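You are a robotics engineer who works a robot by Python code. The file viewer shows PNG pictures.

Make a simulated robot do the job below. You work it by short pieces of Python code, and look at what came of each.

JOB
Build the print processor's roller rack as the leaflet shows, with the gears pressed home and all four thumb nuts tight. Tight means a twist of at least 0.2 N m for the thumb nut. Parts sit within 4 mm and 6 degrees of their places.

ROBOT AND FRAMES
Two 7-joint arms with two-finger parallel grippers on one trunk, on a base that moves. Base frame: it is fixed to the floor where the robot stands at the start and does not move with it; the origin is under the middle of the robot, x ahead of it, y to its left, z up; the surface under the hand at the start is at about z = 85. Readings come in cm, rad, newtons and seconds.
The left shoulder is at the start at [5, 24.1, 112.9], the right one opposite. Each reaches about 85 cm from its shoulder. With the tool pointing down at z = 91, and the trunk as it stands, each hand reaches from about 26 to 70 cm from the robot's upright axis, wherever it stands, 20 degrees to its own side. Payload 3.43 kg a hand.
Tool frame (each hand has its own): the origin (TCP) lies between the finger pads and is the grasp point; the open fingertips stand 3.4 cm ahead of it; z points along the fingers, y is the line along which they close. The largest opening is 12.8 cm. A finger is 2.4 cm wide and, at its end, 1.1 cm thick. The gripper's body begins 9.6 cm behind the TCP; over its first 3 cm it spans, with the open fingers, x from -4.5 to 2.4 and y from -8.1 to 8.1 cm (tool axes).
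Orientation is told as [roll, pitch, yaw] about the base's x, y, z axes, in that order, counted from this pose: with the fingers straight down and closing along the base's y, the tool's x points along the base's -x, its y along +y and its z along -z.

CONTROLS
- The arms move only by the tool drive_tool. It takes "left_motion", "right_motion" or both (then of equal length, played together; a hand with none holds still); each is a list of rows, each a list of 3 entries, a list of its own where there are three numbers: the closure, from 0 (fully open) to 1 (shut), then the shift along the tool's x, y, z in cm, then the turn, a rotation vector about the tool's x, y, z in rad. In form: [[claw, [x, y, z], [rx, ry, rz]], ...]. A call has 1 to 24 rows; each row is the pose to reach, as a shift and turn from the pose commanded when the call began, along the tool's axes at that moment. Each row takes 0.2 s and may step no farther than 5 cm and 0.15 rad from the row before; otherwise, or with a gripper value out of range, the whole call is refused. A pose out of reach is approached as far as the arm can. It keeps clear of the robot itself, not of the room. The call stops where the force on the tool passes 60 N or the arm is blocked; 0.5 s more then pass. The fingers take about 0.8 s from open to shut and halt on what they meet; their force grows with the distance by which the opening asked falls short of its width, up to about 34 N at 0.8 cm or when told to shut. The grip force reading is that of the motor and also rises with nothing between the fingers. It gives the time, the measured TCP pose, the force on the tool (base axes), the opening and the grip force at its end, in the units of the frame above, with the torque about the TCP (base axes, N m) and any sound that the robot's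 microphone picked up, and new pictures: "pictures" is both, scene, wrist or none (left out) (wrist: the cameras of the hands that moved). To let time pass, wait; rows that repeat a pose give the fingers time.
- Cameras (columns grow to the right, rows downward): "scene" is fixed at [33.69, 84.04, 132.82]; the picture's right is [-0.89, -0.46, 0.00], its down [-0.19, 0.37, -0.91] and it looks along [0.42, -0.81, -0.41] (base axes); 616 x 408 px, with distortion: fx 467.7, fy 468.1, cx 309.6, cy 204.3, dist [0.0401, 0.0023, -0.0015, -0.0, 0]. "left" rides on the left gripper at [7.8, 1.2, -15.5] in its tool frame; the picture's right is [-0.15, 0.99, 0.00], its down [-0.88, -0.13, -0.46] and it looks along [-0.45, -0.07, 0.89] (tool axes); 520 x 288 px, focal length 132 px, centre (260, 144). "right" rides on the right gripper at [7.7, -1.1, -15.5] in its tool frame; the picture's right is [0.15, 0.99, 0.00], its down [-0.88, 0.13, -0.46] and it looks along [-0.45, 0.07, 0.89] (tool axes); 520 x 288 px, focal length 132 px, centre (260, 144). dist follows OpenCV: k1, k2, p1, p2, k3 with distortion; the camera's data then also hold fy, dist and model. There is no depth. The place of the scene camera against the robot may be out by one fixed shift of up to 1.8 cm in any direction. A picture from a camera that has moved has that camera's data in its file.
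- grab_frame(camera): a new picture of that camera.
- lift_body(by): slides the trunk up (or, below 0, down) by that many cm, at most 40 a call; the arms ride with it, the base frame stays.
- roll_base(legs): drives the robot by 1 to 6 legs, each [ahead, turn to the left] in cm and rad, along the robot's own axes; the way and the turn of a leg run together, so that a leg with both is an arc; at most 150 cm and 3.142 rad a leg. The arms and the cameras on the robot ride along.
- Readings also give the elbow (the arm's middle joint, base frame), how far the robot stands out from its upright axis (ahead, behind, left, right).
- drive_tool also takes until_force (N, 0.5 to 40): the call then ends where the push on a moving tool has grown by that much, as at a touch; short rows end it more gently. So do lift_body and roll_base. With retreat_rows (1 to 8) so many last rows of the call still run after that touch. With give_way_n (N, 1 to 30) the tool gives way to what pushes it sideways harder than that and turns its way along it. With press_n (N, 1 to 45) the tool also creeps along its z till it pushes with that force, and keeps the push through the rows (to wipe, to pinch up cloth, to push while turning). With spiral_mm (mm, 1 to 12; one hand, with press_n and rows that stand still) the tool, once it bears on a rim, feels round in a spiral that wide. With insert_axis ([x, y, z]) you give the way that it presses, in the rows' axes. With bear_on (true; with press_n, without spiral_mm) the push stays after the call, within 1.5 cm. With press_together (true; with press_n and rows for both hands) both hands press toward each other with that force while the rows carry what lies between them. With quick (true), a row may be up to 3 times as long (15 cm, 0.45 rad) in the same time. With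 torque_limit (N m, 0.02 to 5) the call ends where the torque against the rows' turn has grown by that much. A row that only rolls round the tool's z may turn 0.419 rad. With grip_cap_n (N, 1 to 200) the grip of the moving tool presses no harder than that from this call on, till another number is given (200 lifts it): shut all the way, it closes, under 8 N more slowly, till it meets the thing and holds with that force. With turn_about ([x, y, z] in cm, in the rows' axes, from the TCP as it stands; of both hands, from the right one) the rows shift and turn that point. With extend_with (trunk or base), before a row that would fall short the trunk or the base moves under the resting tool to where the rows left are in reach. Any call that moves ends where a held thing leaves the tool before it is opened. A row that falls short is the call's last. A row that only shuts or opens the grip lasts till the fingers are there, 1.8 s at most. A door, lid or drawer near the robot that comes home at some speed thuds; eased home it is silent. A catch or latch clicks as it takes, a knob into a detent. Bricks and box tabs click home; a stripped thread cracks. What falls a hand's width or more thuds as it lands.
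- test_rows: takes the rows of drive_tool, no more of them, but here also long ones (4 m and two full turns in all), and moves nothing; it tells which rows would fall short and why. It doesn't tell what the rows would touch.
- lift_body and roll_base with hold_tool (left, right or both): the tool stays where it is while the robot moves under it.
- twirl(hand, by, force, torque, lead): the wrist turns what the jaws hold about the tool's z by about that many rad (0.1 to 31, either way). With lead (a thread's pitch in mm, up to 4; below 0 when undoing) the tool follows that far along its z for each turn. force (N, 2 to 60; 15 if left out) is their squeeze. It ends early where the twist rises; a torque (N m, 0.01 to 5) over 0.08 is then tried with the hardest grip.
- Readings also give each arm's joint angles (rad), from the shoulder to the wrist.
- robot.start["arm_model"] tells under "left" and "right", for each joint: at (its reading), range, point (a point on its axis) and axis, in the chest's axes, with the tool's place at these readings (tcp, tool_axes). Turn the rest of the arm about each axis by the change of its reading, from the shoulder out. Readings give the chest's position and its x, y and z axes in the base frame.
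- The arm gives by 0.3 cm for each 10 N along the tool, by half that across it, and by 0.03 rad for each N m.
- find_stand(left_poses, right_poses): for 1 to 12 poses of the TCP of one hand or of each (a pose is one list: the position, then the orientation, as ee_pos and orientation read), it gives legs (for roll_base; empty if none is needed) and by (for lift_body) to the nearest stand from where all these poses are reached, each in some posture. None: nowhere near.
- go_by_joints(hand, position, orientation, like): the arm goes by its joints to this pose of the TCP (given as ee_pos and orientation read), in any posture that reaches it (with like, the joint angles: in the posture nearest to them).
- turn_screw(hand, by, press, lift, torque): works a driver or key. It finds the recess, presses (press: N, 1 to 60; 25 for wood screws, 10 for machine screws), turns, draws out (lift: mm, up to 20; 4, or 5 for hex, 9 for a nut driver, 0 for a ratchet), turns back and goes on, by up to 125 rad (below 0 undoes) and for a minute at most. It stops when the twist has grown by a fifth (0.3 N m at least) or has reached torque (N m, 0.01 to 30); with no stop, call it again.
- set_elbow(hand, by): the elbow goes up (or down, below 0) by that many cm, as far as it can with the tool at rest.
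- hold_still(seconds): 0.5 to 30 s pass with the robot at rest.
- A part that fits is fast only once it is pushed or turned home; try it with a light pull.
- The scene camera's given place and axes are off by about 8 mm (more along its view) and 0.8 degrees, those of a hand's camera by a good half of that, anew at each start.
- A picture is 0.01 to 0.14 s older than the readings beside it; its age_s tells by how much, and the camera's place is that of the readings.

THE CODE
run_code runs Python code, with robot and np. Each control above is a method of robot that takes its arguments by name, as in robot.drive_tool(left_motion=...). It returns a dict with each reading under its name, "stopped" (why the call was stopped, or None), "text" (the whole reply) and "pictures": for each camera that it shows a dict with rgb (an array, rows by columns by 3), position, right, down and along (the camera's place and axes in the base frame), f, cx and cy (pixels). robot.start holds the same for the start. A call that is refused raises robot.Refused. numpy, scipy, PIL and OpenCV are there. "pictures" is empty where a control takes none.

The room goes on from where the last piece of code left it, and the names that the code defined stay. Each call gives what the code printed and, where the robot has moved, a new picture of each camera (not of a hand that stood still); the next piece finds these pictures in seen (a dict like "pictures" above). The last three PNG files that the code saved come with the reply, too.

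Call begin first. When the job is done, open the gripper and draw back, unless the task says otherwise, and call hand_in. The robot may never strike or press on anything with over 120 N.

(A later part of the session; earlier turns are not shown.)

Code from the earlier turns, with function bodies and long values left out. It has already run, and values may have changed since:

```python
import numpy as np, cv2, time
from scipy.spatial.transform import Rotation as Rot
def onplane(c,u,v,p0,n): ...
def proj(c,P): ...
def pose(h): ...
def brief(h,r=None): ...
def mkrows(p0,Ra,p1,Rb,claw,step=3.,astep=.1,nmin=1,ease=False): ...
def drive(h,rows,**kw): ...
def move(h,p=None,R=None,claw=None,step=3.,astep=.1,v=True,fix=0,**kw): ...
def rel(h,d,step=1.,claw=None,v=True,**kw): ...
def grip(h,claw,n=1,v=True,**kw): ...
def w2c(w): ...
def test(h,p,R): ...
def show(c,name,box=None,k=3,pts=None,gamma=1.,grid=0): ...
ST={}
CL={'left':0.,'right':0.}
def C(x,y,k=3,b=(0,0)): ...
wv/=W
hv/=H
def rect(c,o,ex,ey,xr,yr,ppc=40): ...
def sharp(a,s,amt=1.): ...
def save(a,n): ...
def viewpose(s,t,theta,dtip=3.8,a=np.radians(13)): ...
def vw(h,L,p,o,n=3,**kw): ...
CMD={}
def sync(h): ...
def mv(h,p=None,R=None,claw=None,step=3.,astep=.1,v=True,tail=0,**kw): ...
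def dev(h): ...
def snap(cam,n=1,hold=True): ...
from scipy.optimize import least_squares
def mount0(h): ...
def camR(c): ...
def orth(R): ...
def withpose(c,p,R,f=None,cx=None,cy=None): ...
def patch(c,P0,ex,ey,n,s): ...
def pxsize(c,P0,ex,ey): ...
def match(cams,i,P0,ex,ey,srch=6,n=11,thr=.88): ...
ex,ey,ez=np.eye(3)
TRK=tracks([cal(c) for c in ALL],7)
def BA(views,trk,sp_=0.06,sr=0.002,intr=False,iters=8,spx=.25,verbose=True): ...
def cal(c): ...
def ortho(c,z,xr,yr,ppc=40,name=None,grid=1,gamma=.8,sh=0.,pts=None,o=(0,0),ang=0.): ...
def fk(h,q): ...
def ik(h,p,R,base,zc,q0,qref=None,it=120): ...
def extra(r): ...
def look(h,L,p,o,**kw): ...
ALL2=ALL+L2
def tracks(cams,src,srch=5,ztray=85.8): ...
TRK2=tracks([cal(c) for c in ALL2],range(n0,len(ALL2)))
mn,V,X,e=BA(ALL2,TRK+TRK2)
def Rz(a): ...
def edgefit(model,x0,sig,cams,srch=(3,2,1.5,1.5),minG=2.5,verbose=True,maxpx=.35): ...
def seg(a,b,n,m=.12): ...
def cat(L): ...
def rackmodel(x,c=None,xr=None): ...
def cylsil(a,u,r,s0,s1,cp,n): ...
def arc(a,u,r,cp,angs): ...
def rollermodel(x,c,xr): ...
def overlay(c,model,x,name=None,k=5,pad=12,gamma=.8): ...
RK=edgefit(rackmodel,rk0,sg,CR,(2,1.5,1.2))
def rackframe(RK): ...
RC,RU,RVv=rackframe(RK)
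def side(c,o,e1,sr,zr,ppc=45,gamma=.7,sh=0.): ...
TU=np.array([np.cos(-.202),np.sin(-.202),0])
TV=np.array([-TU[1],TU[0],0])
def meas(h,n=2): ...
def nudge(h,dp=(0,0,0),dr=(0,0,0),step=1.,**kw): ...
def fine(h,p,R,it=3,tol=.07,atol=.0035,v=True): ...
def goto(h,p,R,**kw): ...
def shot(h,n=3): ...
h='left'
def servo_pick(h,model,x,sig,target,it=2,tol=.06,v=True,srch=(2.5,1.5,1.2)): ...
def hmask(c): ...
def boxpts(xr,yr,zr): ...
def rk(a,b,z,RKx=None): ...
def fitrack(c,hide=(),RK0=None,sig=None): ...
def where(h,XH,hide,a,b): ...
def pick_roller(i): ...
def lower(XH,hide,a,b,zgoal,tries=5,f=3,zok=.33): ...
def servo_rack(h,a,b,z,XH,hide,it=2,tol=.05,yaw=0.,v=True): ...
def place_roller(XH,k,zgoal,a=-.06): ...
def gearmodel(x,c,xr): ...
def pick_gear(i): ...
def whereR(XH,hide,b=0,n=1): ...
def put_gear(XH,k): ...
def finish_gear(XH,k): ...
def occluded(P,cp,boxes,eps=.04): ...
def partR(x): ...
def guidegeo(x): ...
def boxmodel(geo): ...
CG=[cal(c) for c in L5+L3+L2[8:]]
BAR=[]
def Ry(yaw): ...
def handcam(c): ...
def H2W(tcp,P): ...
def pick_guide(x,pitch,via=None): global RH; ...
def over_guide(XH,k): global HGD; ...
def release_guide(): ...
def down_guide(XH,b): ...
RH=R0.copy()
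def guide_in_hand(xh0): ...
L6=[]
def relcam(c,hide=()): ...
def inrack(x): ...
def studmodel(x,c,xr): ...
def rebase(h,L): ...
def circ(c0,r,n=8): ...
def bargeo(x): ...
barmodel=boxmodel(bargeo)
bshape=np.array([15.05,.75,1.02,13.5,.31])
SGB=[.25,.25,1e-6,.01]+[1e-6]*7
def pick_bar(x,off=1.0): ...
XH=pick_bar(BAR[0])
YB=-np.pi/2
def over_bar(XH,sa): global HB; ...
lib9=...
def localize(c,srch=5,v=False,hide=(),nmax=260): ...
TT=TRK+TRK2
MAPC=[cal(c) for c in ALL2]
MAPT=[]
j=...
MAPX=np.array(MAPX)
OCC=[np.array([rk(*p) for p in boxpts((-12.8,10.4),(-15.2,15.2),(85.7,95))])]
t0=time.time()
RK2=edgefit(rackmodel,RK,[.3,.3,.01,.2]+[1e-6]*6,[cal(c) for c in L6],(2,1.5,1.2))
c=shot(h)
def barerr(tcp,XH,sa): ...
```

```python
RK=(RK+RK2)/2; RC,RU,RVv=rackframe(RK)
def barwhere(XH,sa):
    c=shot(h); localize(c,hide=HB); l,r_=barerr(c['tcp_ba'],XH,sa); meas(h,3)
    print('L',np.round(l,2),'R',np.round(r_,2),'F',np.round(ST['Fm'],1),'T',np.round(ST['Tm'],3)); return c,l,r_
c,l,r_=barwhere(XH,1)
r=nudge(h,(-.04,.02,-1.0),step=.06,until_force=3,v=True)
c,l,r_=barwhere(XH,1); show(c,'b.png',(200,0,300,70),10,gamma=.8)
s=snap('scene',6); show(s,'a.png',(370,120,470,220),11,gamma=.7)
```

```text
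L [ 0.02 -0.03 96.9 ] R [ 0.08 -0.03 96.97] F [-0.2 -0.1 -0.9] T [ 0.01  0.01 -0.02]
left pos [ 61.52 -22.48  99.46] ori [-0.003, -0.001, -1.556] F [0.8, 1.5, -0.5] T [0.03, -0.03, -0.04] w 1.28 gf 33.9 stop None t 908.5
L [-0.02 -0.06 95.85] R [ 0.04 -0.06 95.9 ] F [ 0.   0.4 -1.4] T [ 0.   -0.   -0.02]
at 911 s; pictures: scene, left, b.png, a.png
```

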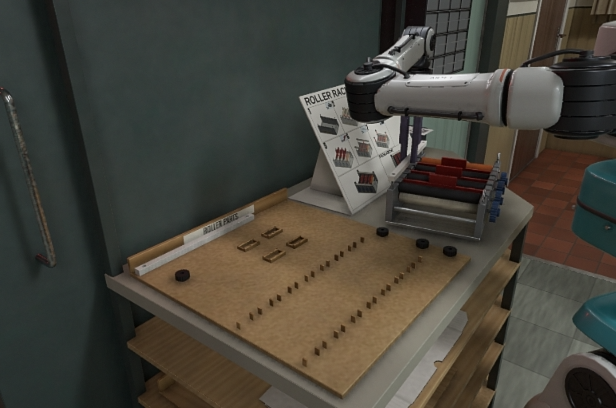

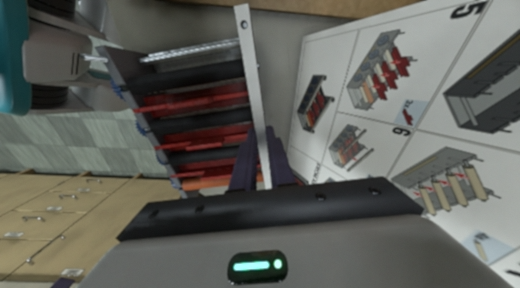

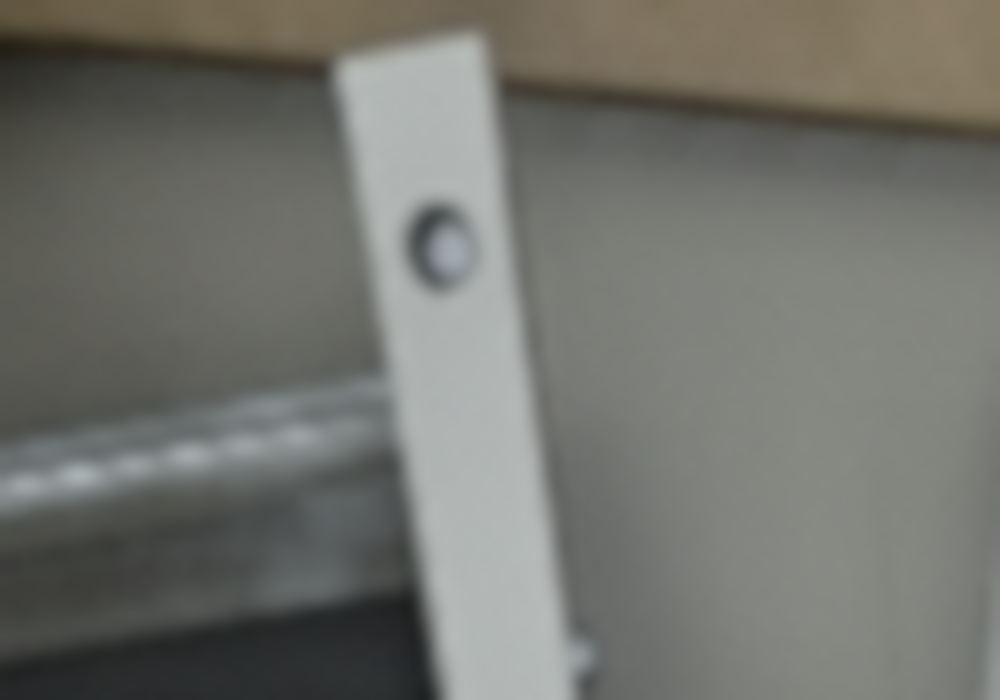

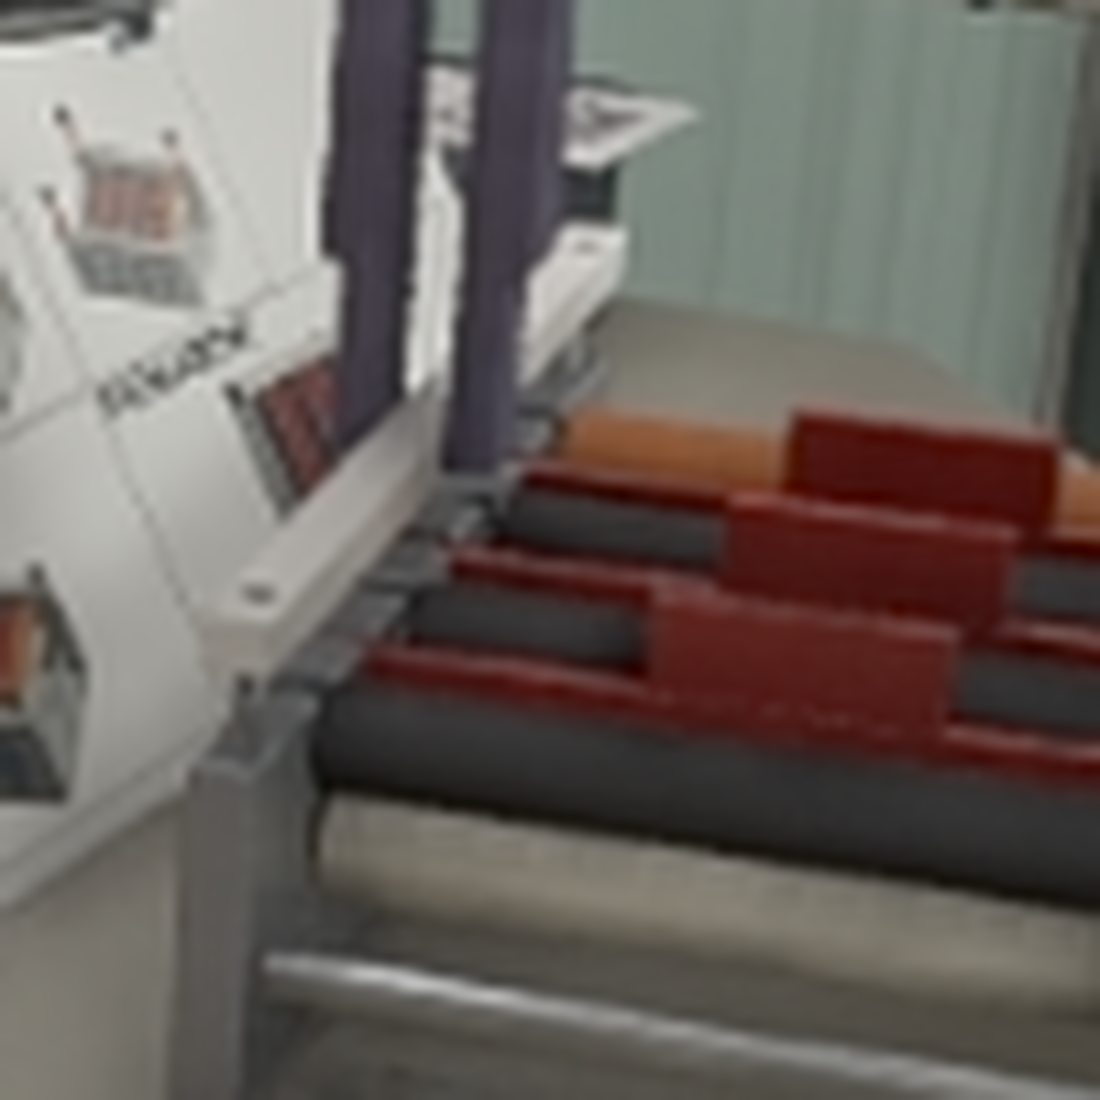

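```python
def down_bar(XH,sa,l,r_):
    for i in range(5):
        m=(l+r_)/2
        r=nudge(h,(-m[0]*.4,-m[1]*.4,93.55-m[2]),step=.1,until_force=4)
        c,l,r_=barwhere(XH,sa)
        if (l[2]+r_[2])/2<93.87: break
    else: raise RuntimeError('not down')
    grip(h,w2c(2.6),n=3,v=False); nudge(h,(0,0,7),step=1.,v=True)
    c=shot(h); show(c,'b.png',(100,0,420,200),5,gamma=.8)
    s=snap('scene',6); show(s,'a.png',(370,120,520,250),9,gamma=.7)
down_bar(XH,1,l,r_)
```

```text
>> stopped in row 23 (left hand): the force on the tool changed by as much as was asked; the commanded pose now lies on the row's line, as far along as the tool got
L [ 0.03 -0.05 93.91] R [ 0.06 -0.05 93.98] F [ 0.9  1.4 -0.2] T [ 0.05 -0.03 -0.03]
  >> stopped in row 4 (left hand): the force on the tool changed by as much as was asked; the commanded pose now lies on the row's line, as far along as the tool got
L [ 0.04  0.03 93.9 ] R [ 0.08  0.03 93.98] F [0.  0.1 0.4] T [0.03 0.01 0.01]
  >> stopped in row 4 (left hand): the force on the tool changed by as much as was asked; the commanded pose now lies on the row's line, as far along as the tool got
L [ 0.03  0.02 93.9 ] R [ 0.07  0.02 93.98] F [-0.3  0.1  0. ] T [ 0.03  0.01 -0.01]
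  >> stopped in row 4 (left hand): the force on the tool changed by as much as was asked; the commanded pose now lies on the row's line, as far along as the tool got
L [ 0.08 -0.05 93.9 ] R [ 0.12 -0.05 93.98] F [0.1 0.1 0.4] T [ 0.   -0.02 -0.01]
  >> stopped in row 4 (left hand): the force on the tool changed by as much as was asked; the commanded pose now lies on the row's line, as far along as the tool got
L [ 0.08 -0.05 93.9 ] R [ 0.11 -0.05 93.98] F [-0.6 -0.4  0. ] T [0.01 0.   0.  ]
Traceback (most recent call last):
  File "code69", line 12, in <module>
    down_bar(XH,1,l,r_)
    ~~~~~~~~^^^^^^^^^^^
  File "code69", line 8, in down_bar
    else: raise RuntimeError('not down')
          ^^^^^^^^^^^^^^^^^^^^^^^^^^^^^^
RuntimeError: not down
at 934 s; pictures: scene, left
```

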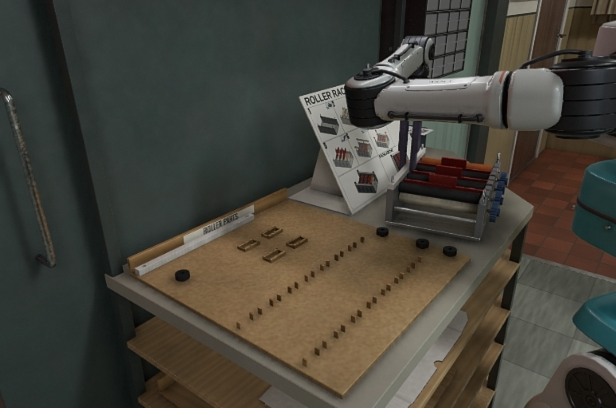

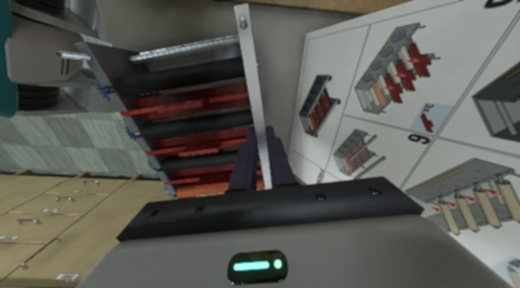

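```python
for dz in(-.12,-.1,-.1):
    nudge(h,(0,0,dz),step=.04); c,l,r_=barwhere(XH,1)
    if ST['Fm'][2]>7: break
s=snap('scene',10); show(s,'a.png',(375,135,435,205),18,gamma=.7)
```

```text
L [ 0.08 -0.05 93.9 ] R [ 0.12 -0.05 93.98] F [ 0.3 -0.4  2.7] T [ 0.   -0.02 -0.01]
L [ 0.05 -0.05 93.89] R [ 0.11 -0.05 93.99] F [1.3 1.  5.1] T [ 0.04 -0.03 -0.  ]
L [ 0.05 -0.05 93.89] R [ 0.11 -0.05 93.98] F [1.1 1.5 8.1] T [ 0.09 -0.04 -0.02]
at 944 s; pictures: scene, a.png
```

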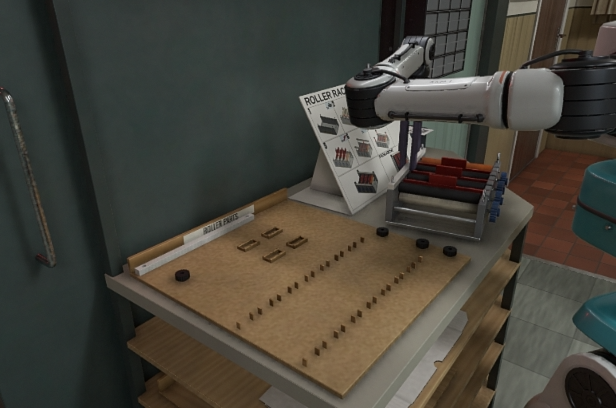

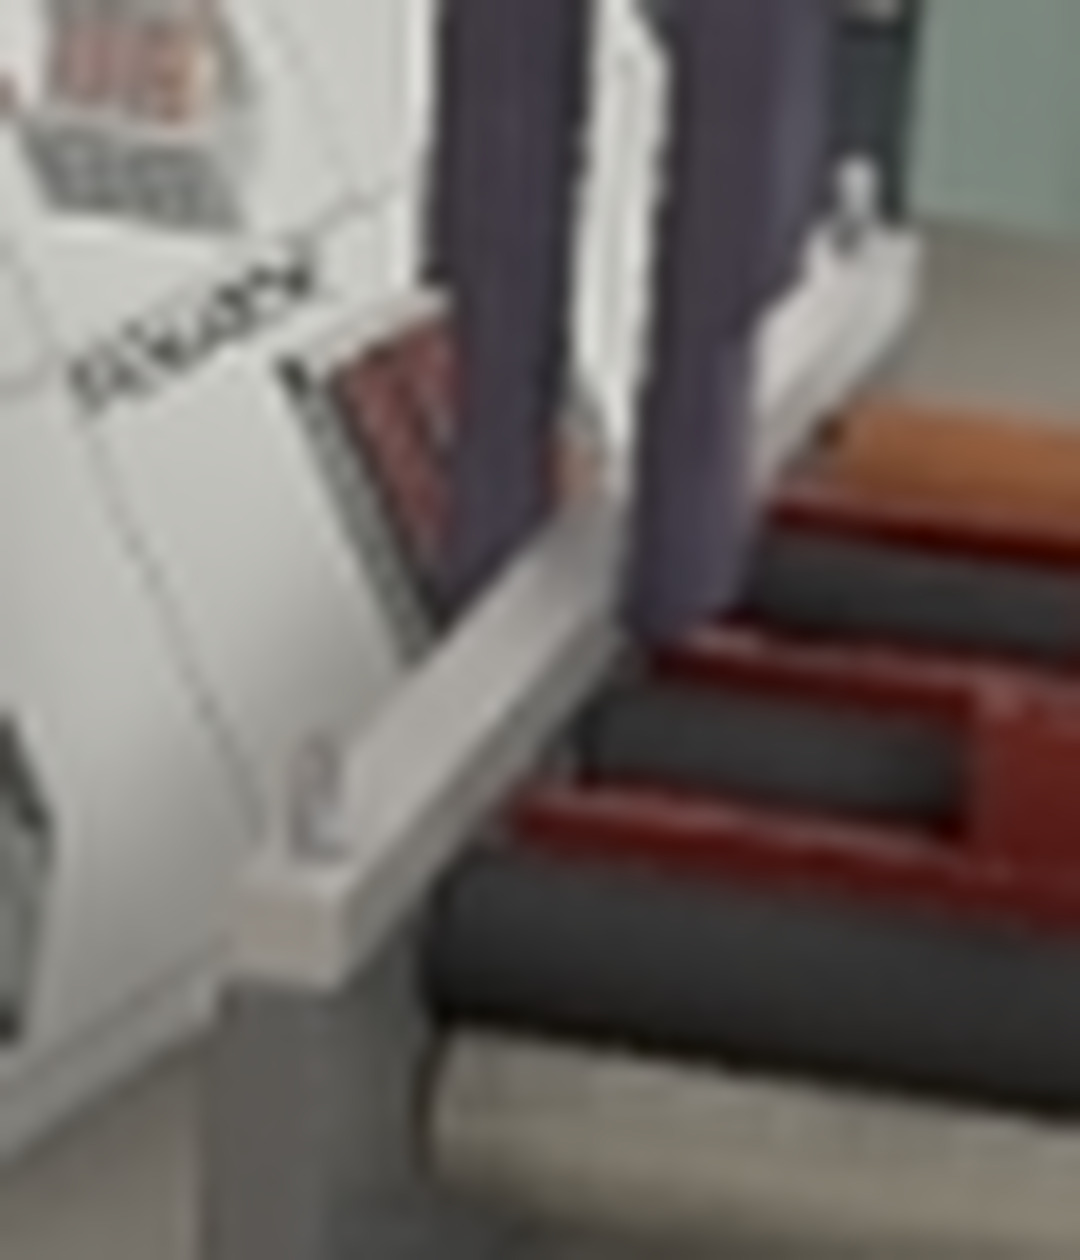

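```python
nudge(h,(0,0,.25),step=.1); grip(h,w2c(2.6),n=3,v=False); nudge(h,(0,0,6),step=1.,v=True)
L7=[]
goto(h,rk(5,0,103.5),Ry(-1.57),claw=0.)
for p,o in [([52,-24,102],[0,0,-1.57]),([56,-24,102],[0,0,0]),([52,-24,102],[0,0,-3.0]),([58,-10,102],[0,0,-1.57])]:
    c=look('left',L7,p,o); localize(c,v=True)
x0=np.array([*rk(9.49,0,93.74),RK[2]-np.pi/2,0,0,15.1,.75,1.02,13.55,.31])
x=edgefit(barmodel,x0,[.2,.2,.3,.01,.01,1e-6,1e-6,.05,.05,1e-6,1e-6],[cal(c) for c in L7],(2,1.5,1.2)); print(inrack(x),np.degrees(x[3:6]-x0[3:6]),'top',x[2]+x[8])
save(np.vstack([side(cal(L7[1]),RC+RU*8.74,-RVv,(-17,17),(90,98)),side(cal(L7[0]),RC+RU*8.74,-RVv,(-17,17),(90,98))]),'a.png')
```

```text
left pos [ 61.54 -22.59 103.52] ori [-0.003, 0.0, -1.553] F [-0.9, 0.0, 0.5] T [0.01, -0.01, 0.0] w 2.59 gf 0.1 stop None t 947.3
0 [52, -24, 102] [0, 0, -1.57] [-0.06 -0.05 -0.08] [-4.   -3.    0.01] None [1.461, 0.552, -1.236, 1.737, 1.515, -1.857, 0.367] 119.49
loc n {'L': 249} med 0.15 [0.04 0.03 0.04] [-0.1 -1.3 -1.2] sd [0.01 0.04 0.03]
1 [56, -24, 102] [0, 0, 0] [-0.08  0.01 -0.06] [-3.  2.  0.] None [1.415, 0.569, -1.166, 1.634, 1.456, -1.895, 1.794] 119.49
loc n {'F': 4, 'L': 27} med 0.12 [-0.03 -0.03  0.1 ] [ 1.6  0.7 -2. ] sd [0.07 0.03 0.08]
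2 [52, -24, 102] [0, 0, -3.0] [ 0.   -0.03 -0.17] [ 1.83 -5.8  -1.  ] None [1.466, 0.553, -1.248, 1.737, 1.52, -1.85, -1.065] 119.65
loc n {'F': 7, 'L': 5, 'T': 2} med 0.42 [ 0.01 -0.02 -0.09] [-0.8 -0.4 -2.1] sd [0.03 0.05 0.07]
3 [58, -10, 102] [0, 0, -1.57] [-0.04  0.1  -0.12] [ 1. -2. -3.] None [1.361, 1.04, -1.121, 2.03, 1.592, -1.859, 0.171] 119.65
loc n {'L': 87, 'T': 6} med 0.24 [ 0.02  0.05 -0.08] [-4.  -0.  -1.8] sd [0.02 0.03 0.03]
n 177 med 0.22 x [61.602, -23.535, 93.873, -1.555, -0.004, 0.0, 15.1, 0.742, 1.03, 13.55, 0.31]
[ 9.56 -0.12 93.87] [ 0.11 -0.25  0.  ] top 94.9023520103695
at 964 s; pictures: scene, left, a.png
```

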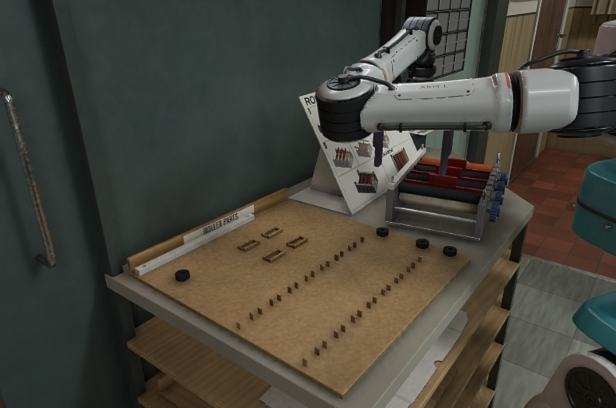

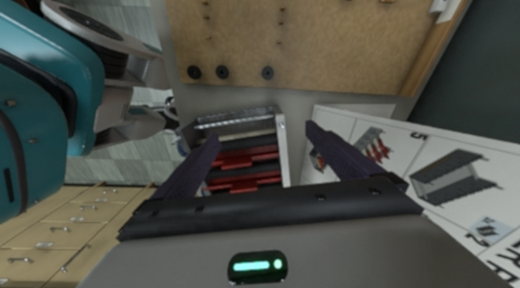

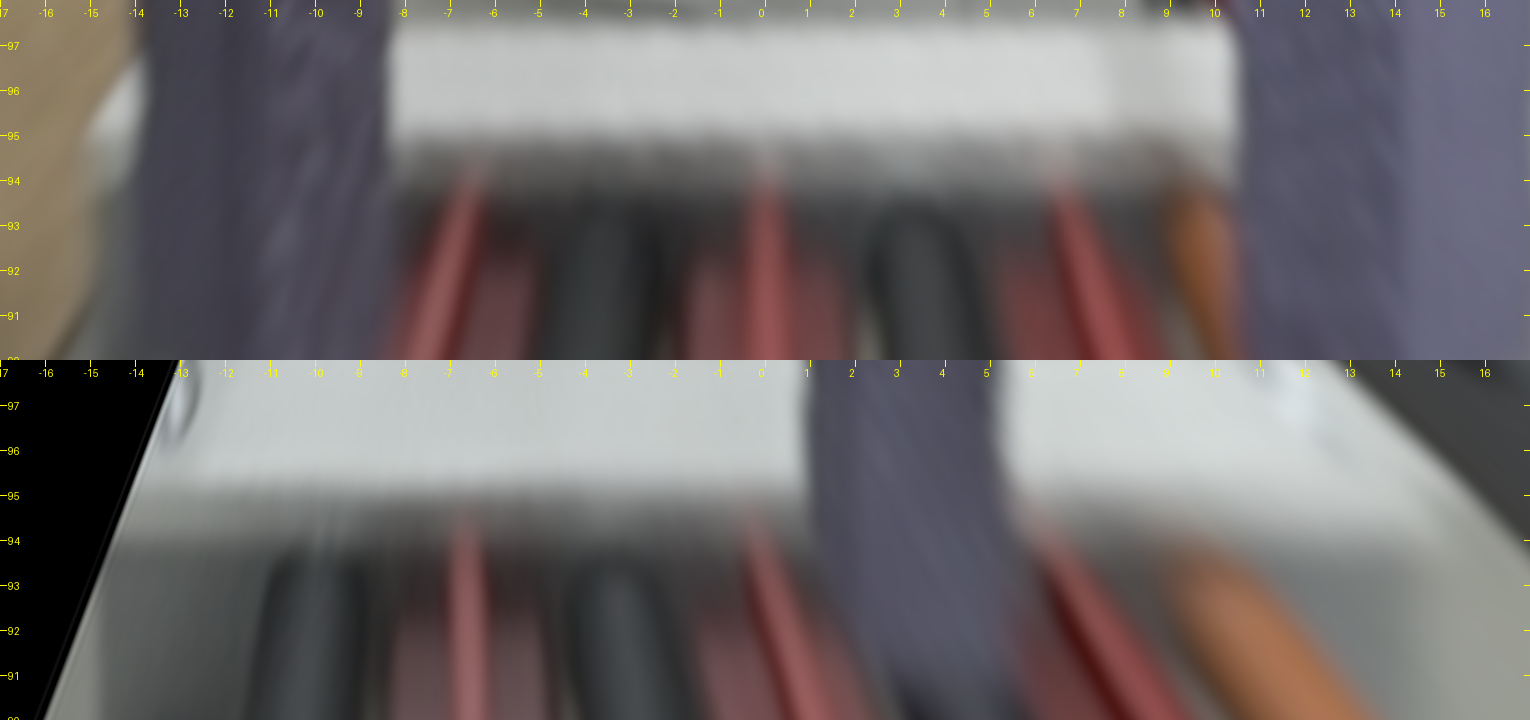

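```python
xb=BAR[1].copy(); xb[6:]=bshape; xb[3]-=np.pi
ub=np.array([-np.sin(xb[3]),np.cos(xb[3]),0]); print(ub)
tg=lambda q,z:(np.array([q[0],q[1],z])-ub*(4.55+.12),Ry(xb[3]))
goto(h,[70,10,102],Ry(xb[3]),claw=w2c(8))
goto(h,tg(xb,97)[0]-ub*4,Ry(xb[3]))
goto(h,*tg(xb,94),step=.6,until_force=4)
c,xx,dp=servo_pick(h,barmodel,xb,SGB,lambda q:tg(q,94),it=2,tol=.08)
overlay(cal(c),barmodel,xx,'a.png',5,pad=40); print(ST['left_joint angles'])
assert np.abs(dp).max()<.2
r=nudge(h,(0,0,-3.0),step=.25,until_force=3,v=True)
if not r['stopped']: r=nudge(h,(0,0,-.9),step=.08,until_force=3,v=True)
c=shot(h); show(c,'b.png',(220,0,400,200),6,gamma=.7)
```

```text
[ 0.98 -0.19  0.  ]
servo 0 fit-x [0.017, 0.08, 0.0, -0.003] dp [-0.07  0.08  0.17] dr [-2.8  1.6  2.7]
servo 1 fit-x [0.024, 0.034, 0.0, -0.002] dp [-0.02 -0.02  0.05] dr [-2.8  1.6  2.7]
[1.255, 1.234, -1.115, 0.75, 1.382, -1.6, -1.497]
left pos [88.55 18.72 90.81] ori [0.001, 0.003, -1.763] F [0.0, 0.2, -0.3] T [-0.02, 0.01, 0.01] w 8.03 gf 0.1 stop None t 975.7
  >> stopped in row 11 (left hand): the force on the tool changed by as much as was asked; the commanded pose now lies on the row's line, as far along as the tool got
left pos [88.55 18.74 90.56] ori [0.002, 0.003, -1.763] F [1.0, -0.2, 0.4] T [0.0, -0.01, 0.01] w 8.03 gf 0.1 stop stopped in row 11 (left hand): the force on the tool changed by as much as was asked; the commanded pose now lies on the row's line, as far along as the tool got t 978.5
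at 979 s; pictures: scene, left, a.png, b.png
```

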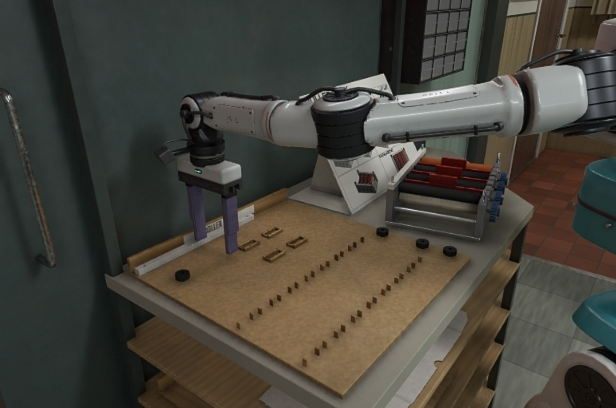

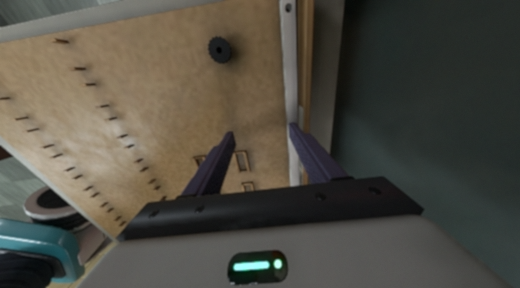

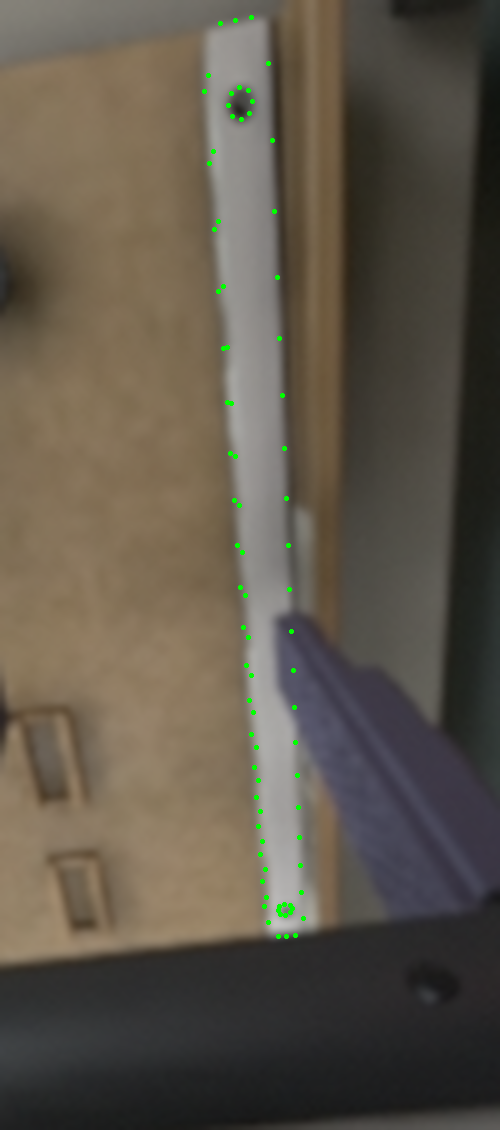

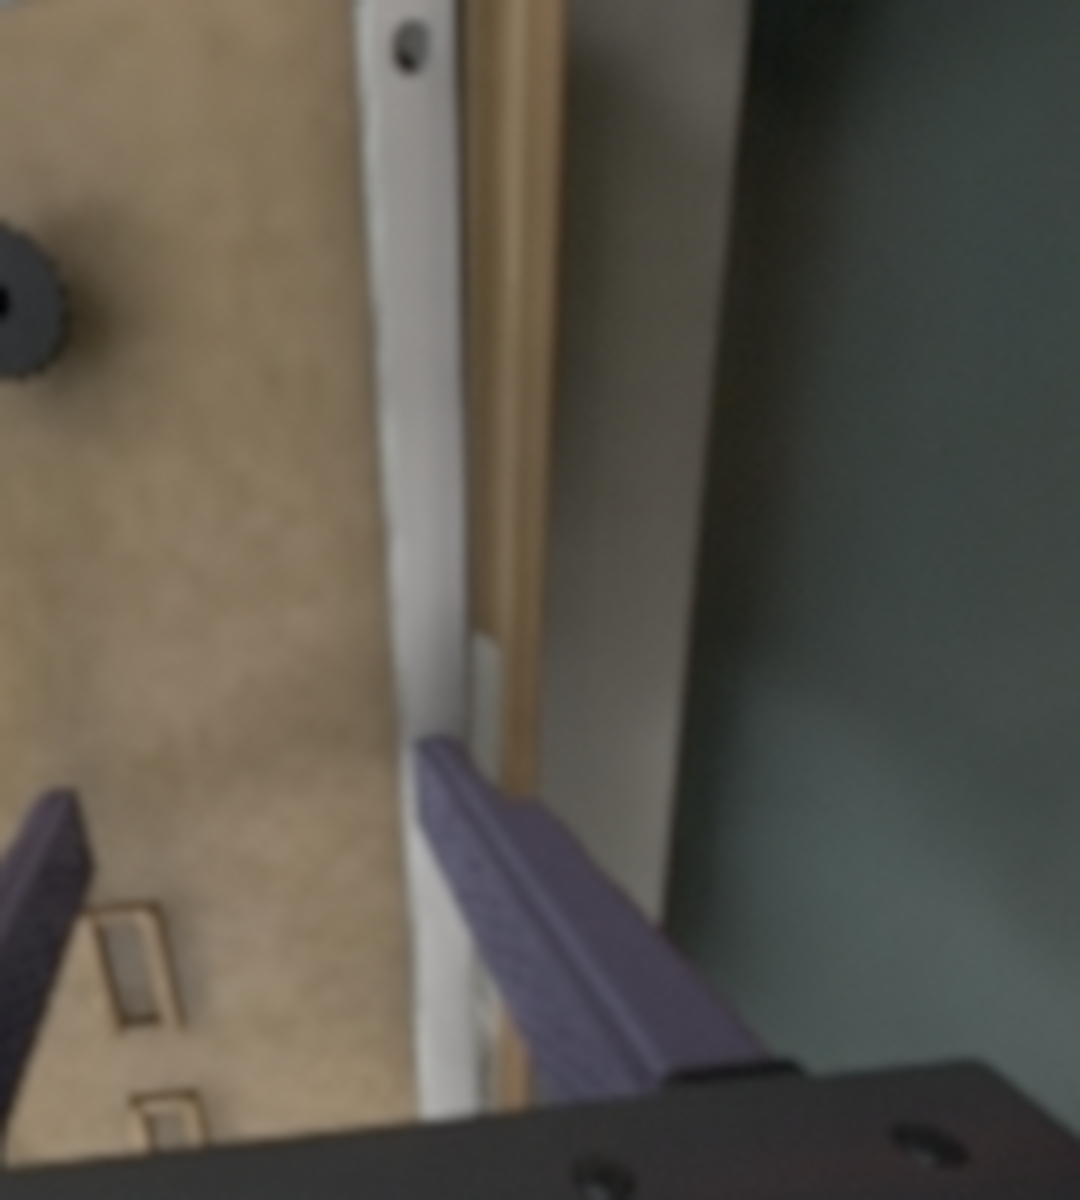

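```python
def drag(d,press=4,step=.15):
    p0,Ra=pose(h); rows=mkrows(p0,Ra,p0+d,Ra,CL[h],step); rows=[[CL[h],[0,0,0],[0,0,0]]]*3+rows
    r=drive(h,rows,press_n=press); brief(h); sync(h); return r
drag(-ub*1.5)
c=shot(h); show(c,'b.png',(220,0,400,200),6,gamma=.7); brief(h)
```

```text
left pos [87.21 18.93 90.4 ] ori [0.007, -0.004, -1.763] F [-0.1, 0.3, 3.0] T [0.0, -0.21, 0.0] w 8.05 gf 0.4 stop None t 982.4
left pos [87.21 18.93 90.4 ] ori [0.007, -0.004, -1.763] F [1.3, -0.5, 4.0] T [-0.01, -0.21, -0.03] w 8.05 gf 0.3 stop None t 983.4
at 983 s; pictures: scene, left, b.png
```

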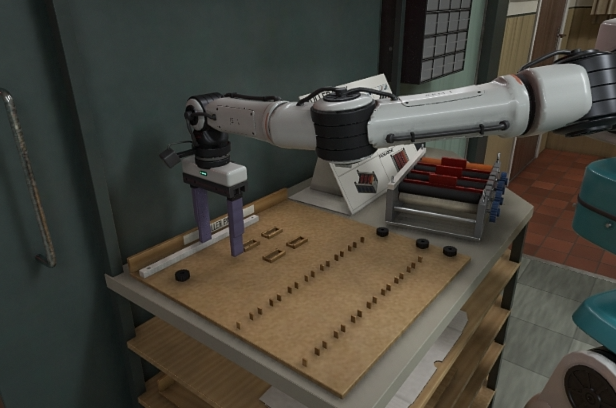

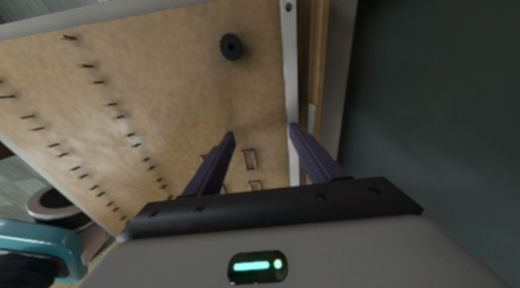

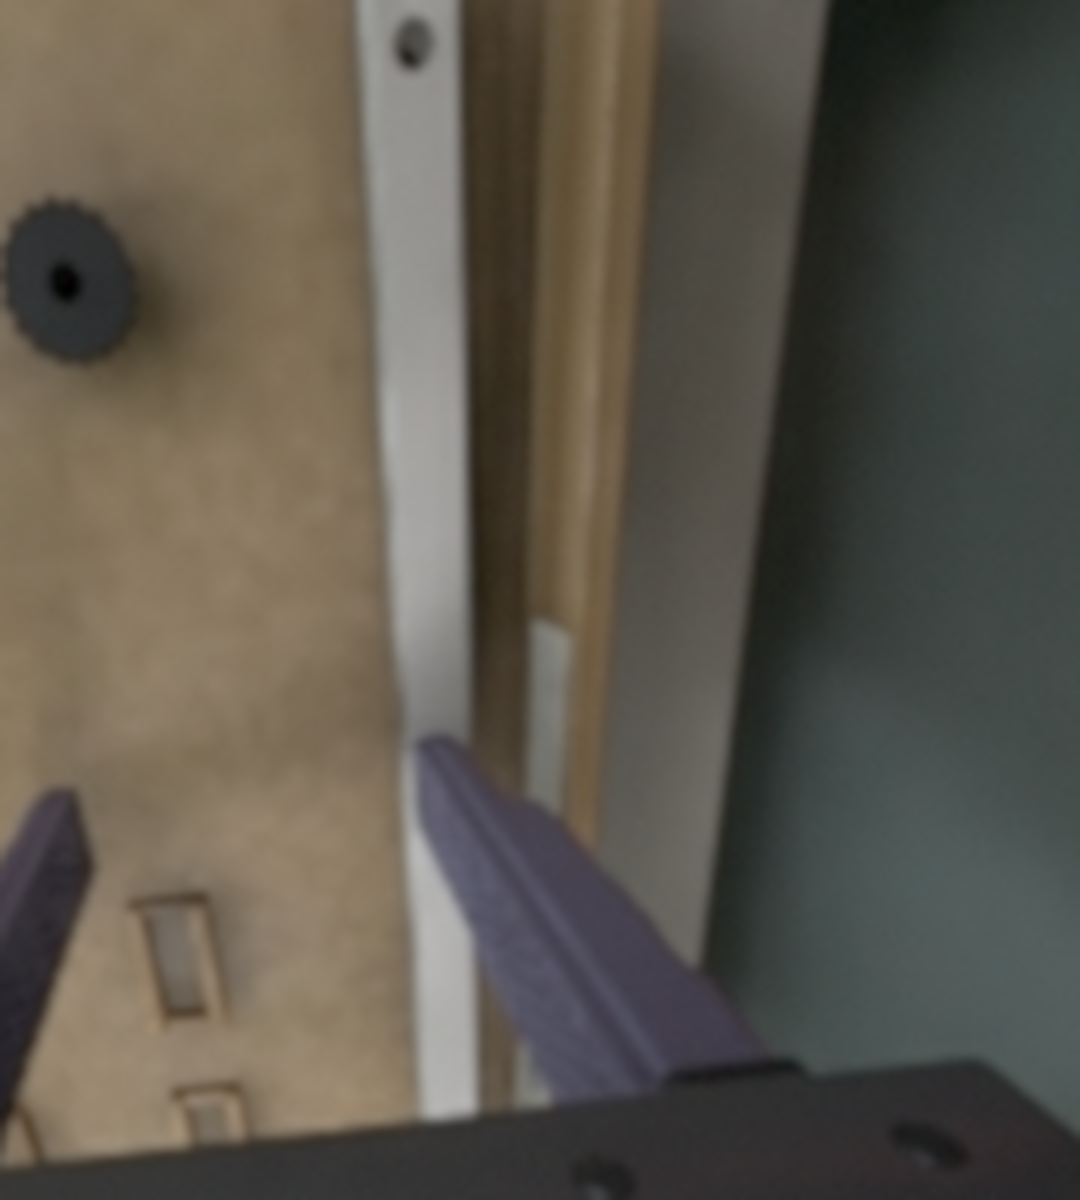

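```python
drag(-ub*2.6)
p1=pose(h)[0]
nudge(h,(0,0,4),step=.8)
xb2=xb.copy(); xb2[:2]=(p1+ub*4.67)[:2]
c=shot(h); xb2=edgefit(barmodel,xb2,[.4,.4,1e-6,.02]+[1e-6]*7,[cal(c)],(3,2,1.5,1.2)); print(xb2[:3]@TU,xb2[:3]@TV)
print(dev(h))
XH=pick_bar(xb2)
```

```text
left pos [84.59 19.41 90.44] ori [0.009, -0.004, -1.763] F [0.4, -1.0, 3.5] T [0.02, -0.2, -0.02] w 8.05 gf 0.0 stop None t 987.8
n 56 med 0.23 x [89.175, 18.452, 85.962, -1.766, 0.0, 0.0, 15.05, 0.75, 1.02, 13.5, 0.31]
83.6599594488393 35.96748313378463
(array([-0.07,  0.16, -0.25]), array([ 0.  ,  0.01, -0.  ]))
servo 0 fit-x [-0.062, 0.083, 0.0, 0.001] dp [ 0.12 -0.04  0.28] dr [-1.5 -7.9 -4.6]
servo 1 fit-x [0.025, 0.035, 0.0, 0.001] dp [-0.01  0.   -0.03] dr [-1.5 -7.9 -4.4]
servo 2 fit-x [0.119, 0.035, 0.0, 0.002] dp [ 0.01 -0.    0.03] dr [-6.1  0.2  4.3]
left pos [89.38 19.46 89.63] ori [-0.001, 0.006, -1.769] F [-0.4, 1.4, 0.2] T [-0.02, -0.01, -0.02] w 2.64 gf 0.1 stop None t 1000.3
left pos [89.38 19.45 89.63] ori [-0.001, 0.006, -1.769] F [0.1, -1.3, 0.2] T [0.02, 0.0, 0.02] w 1.3 gf 33.6 stop None t 1001.3
left pos [89.42 19.5  92.61] ori [-0.001, 0.006, -1.769] F [0.3, -0.2, 0.0] T [0.0, -0.01, 0.02] w 1.3 gf 33.8 stop None t 1002.6
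n 37 med 0.14 x [1.018, -0.005, -3.69, 0.005, 0.004, -0.005, 15.05, 0.75, 1.02, 13.5, 0.31]
at 1004 s; pictures: scene, left, a.png, b.png
```

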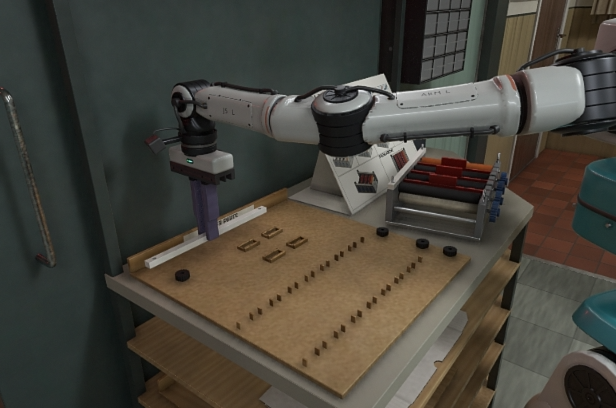

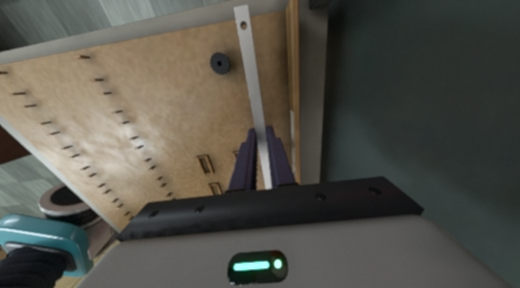

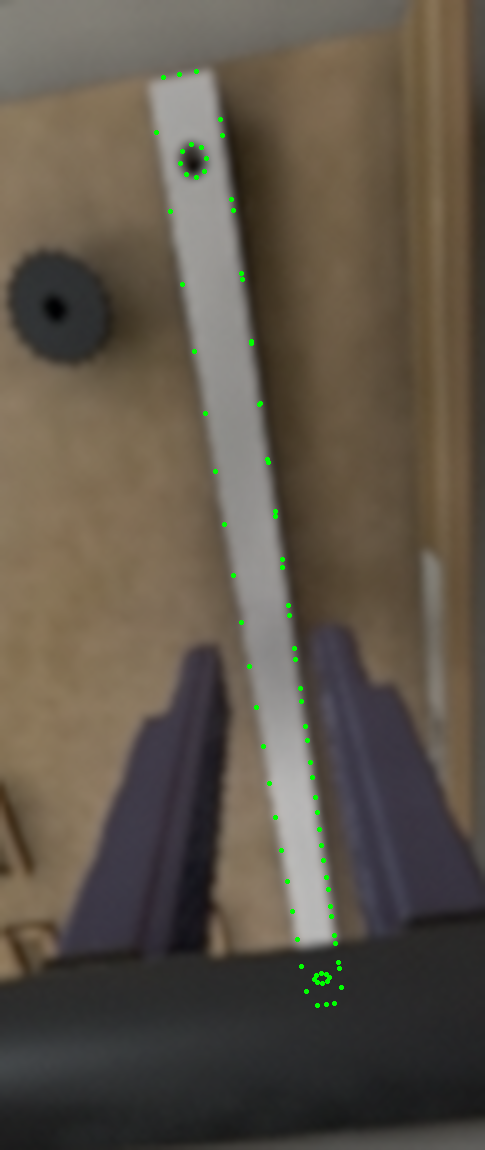

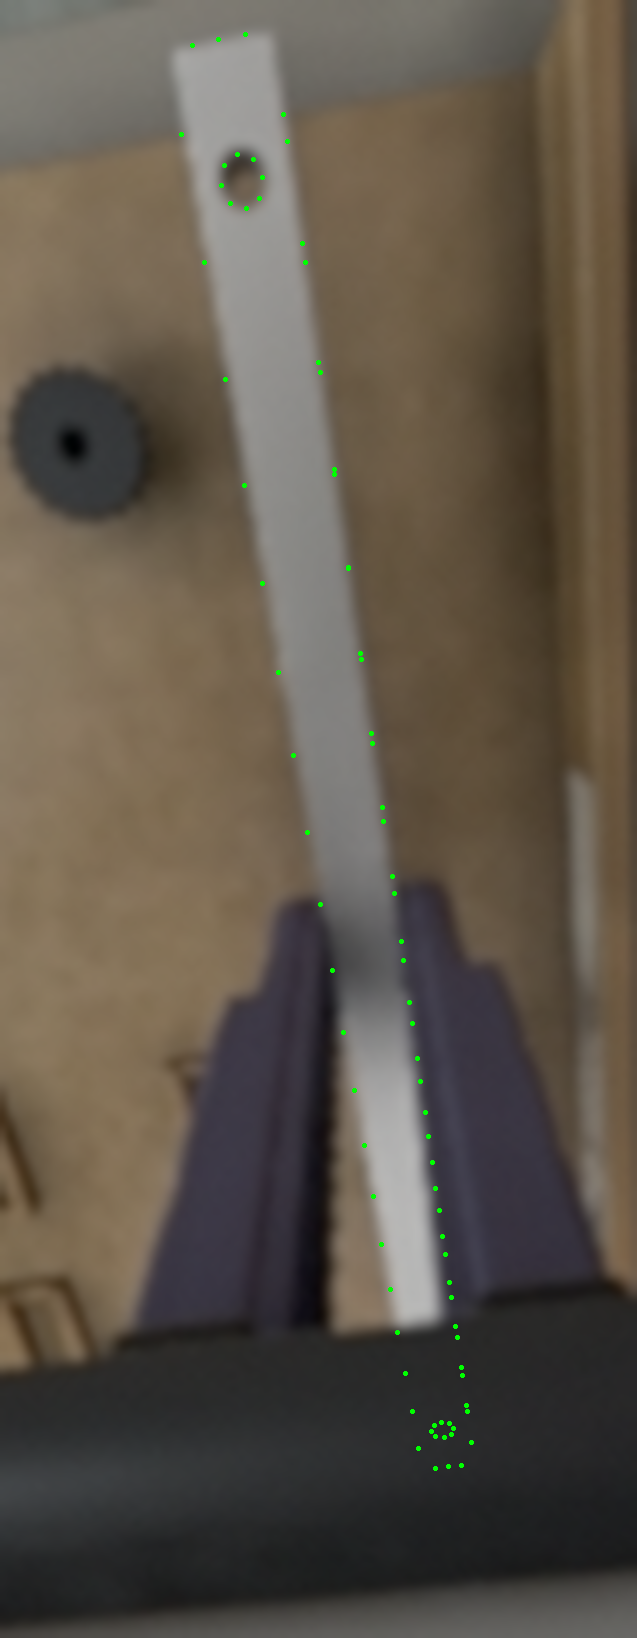

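```python
XH[[1,3,4,5]]=[-.04,0,0,0]
def servo_bar(XH,sa,z,it=5):
    for i in range(it+1):
        c=shot(h); localize(c,hide=HB,v=(i==0)); l,r_=barerr(c['tcp_ba'],XH,sa); m=(l+r_)/2
        RKa,cc=fitrack(dict(c,tcp_ba=c['tcp_ba']),HB)
        print('L',np.round(l,2),'R',np.round(r_,2),'rackfit',np.round((RKa-RK)[:4],3))
        if i==it or (max(np.abs(l[:2]).max(),np.abs(r_[:2]).max())<.06 and abs(l[2]-r_[2])<.2 and abs(m[2]-z)<.15): break
        dr=np.array([-(l[2]-r_[2])/27*.6,0,(l[0]-r_[0])/27*.7])
        nudge(h,-(RU*m[0]+RVv*m[1]+ez*(m[2]-z))*.8,dr)
    return c,l,r_
HB=[XH[:3]+boxpts((-15.3,15.3),(-.95,.95),(0,1.1))]
R=Ry(RK[2]+YB-XH[3]); T=lambda a,z: rk(a,0,z)-(R@RH.T)@XH[:3]
goto(h,[87.5,19.8,99],CMD[h][1],step=1.5); goto(h,[70,18,103],R); goto(h,[56,-3,103],R)
goto(h,T(-3,99.4),R,step=2.5); goto(h,T(-9.48,99.4),R,step=2); goto(h,T(-9.48,97.3),R,step=.7)
c,l,r_=servo_bar(XH,-1,97.0)
overlay(cal(c),rackmodel,RK,'a.png',5)
```

```text
loc n {'F': 5, 'L': 216} med 0.17 [-0.06  0.05 -0.11] [-0.   0.3 -0.6] sd [0.02 0.04 0.03]
L [ 0.06 -0.04 97.16] R [ 0.02 -0.04 97.16] rackfit [ 0.03 -0.44 -0.    0.02]
L [ 0.06 -0.03 97.13] R [ 0.02 -0.03 97.15] rackfit [-0.04  0.04 -0.    0.1 ]
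L [-0.09  0.05 97.  ] R [ 0.11  0.05 97.01] rackfit [-0.03 -0.36 -0.    0.09]
L [-0.05  0.04 96.98] R [-0.11  0.04 96.98] rackfit [ 0.03 -0.   -0.    0.02]
L [-0.01 -0.07 96.97] R [-0.06 -0.07 96.96] rackfit [ 0.11  0.02 -0.   -0.09]
L [-0.02 -0.08 97.05] R [-0.06 -0.08 97.05] rackfit [-0.   -0.26 -0.    0.07]
at 1021 s; pictures: scene, left, a.png
```

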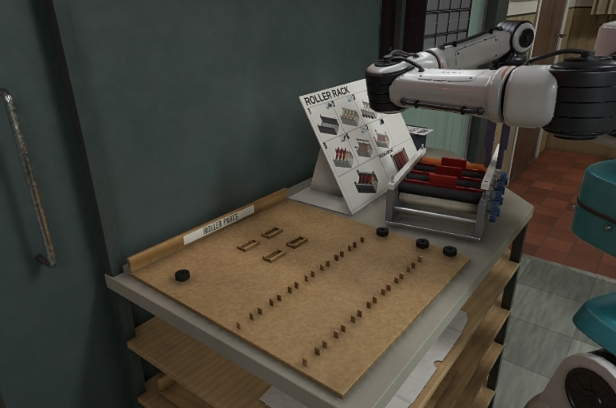

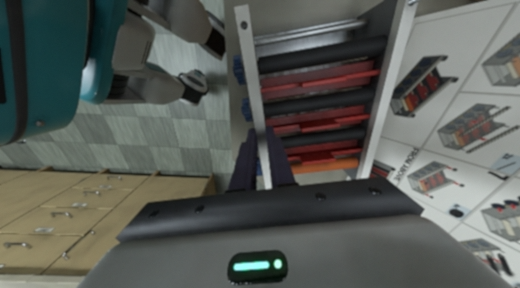

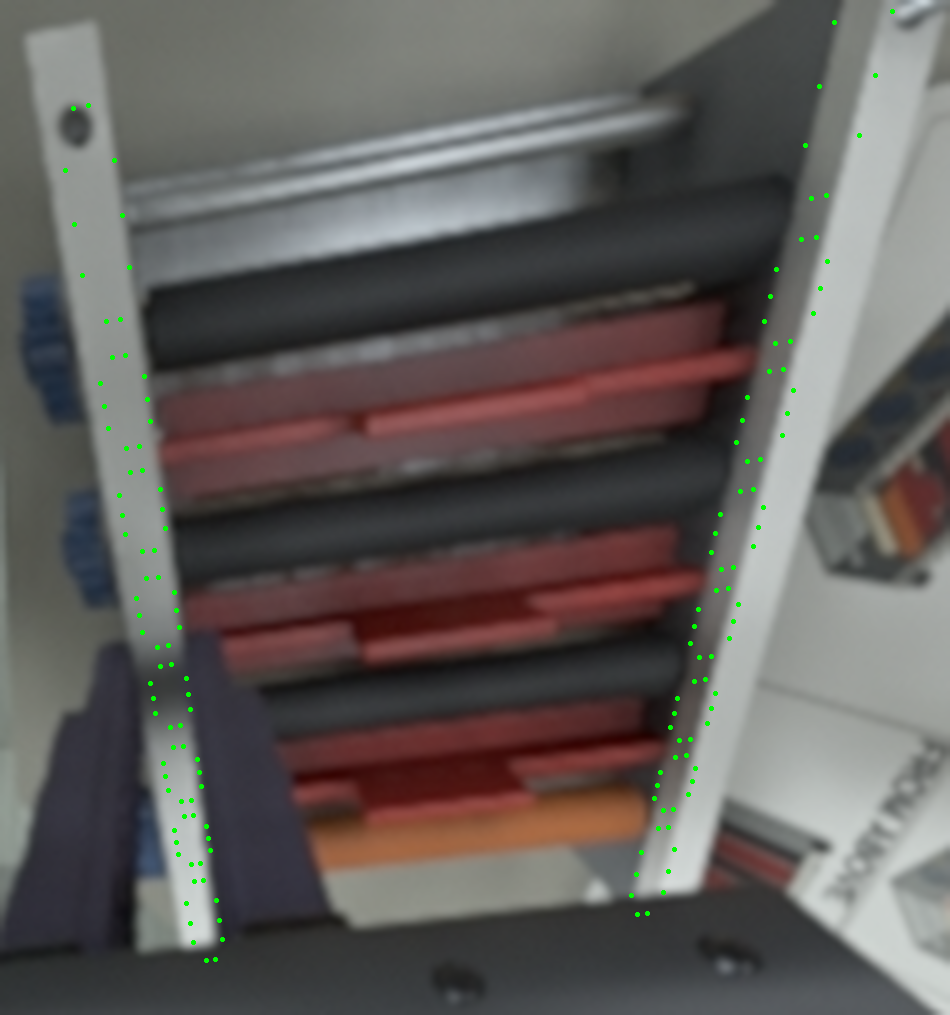

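```python
r=nudge(h,(.02,.04,-1.15),step=.06,until_force=3,v=True)
c,l,r_=barwhere(XH,-1); show(c,'b.png',(200,0,300,70),10,gamma=.8)
s=snap('scene',6); show(s,'a.png',(440,120,540,220),10,gamma=.7)
```

```text
left pos [ 42.77 -22.7   99.59] ori [-0.008, 0.002, -1.557] F [-1.0, -0.1, -0.5] T [-0.01, 0.01, 0.04] w 1.3 gf 34.1 stop None t 1025.7
L [ 0.1  -0.02 95.81] R [ 0.05 -0.02 95.85] F [-0.2 -0.4 -1. ] T [0.   0.   0.04]
at 1028 s; pictures: scene, left, b.png, a.png
```

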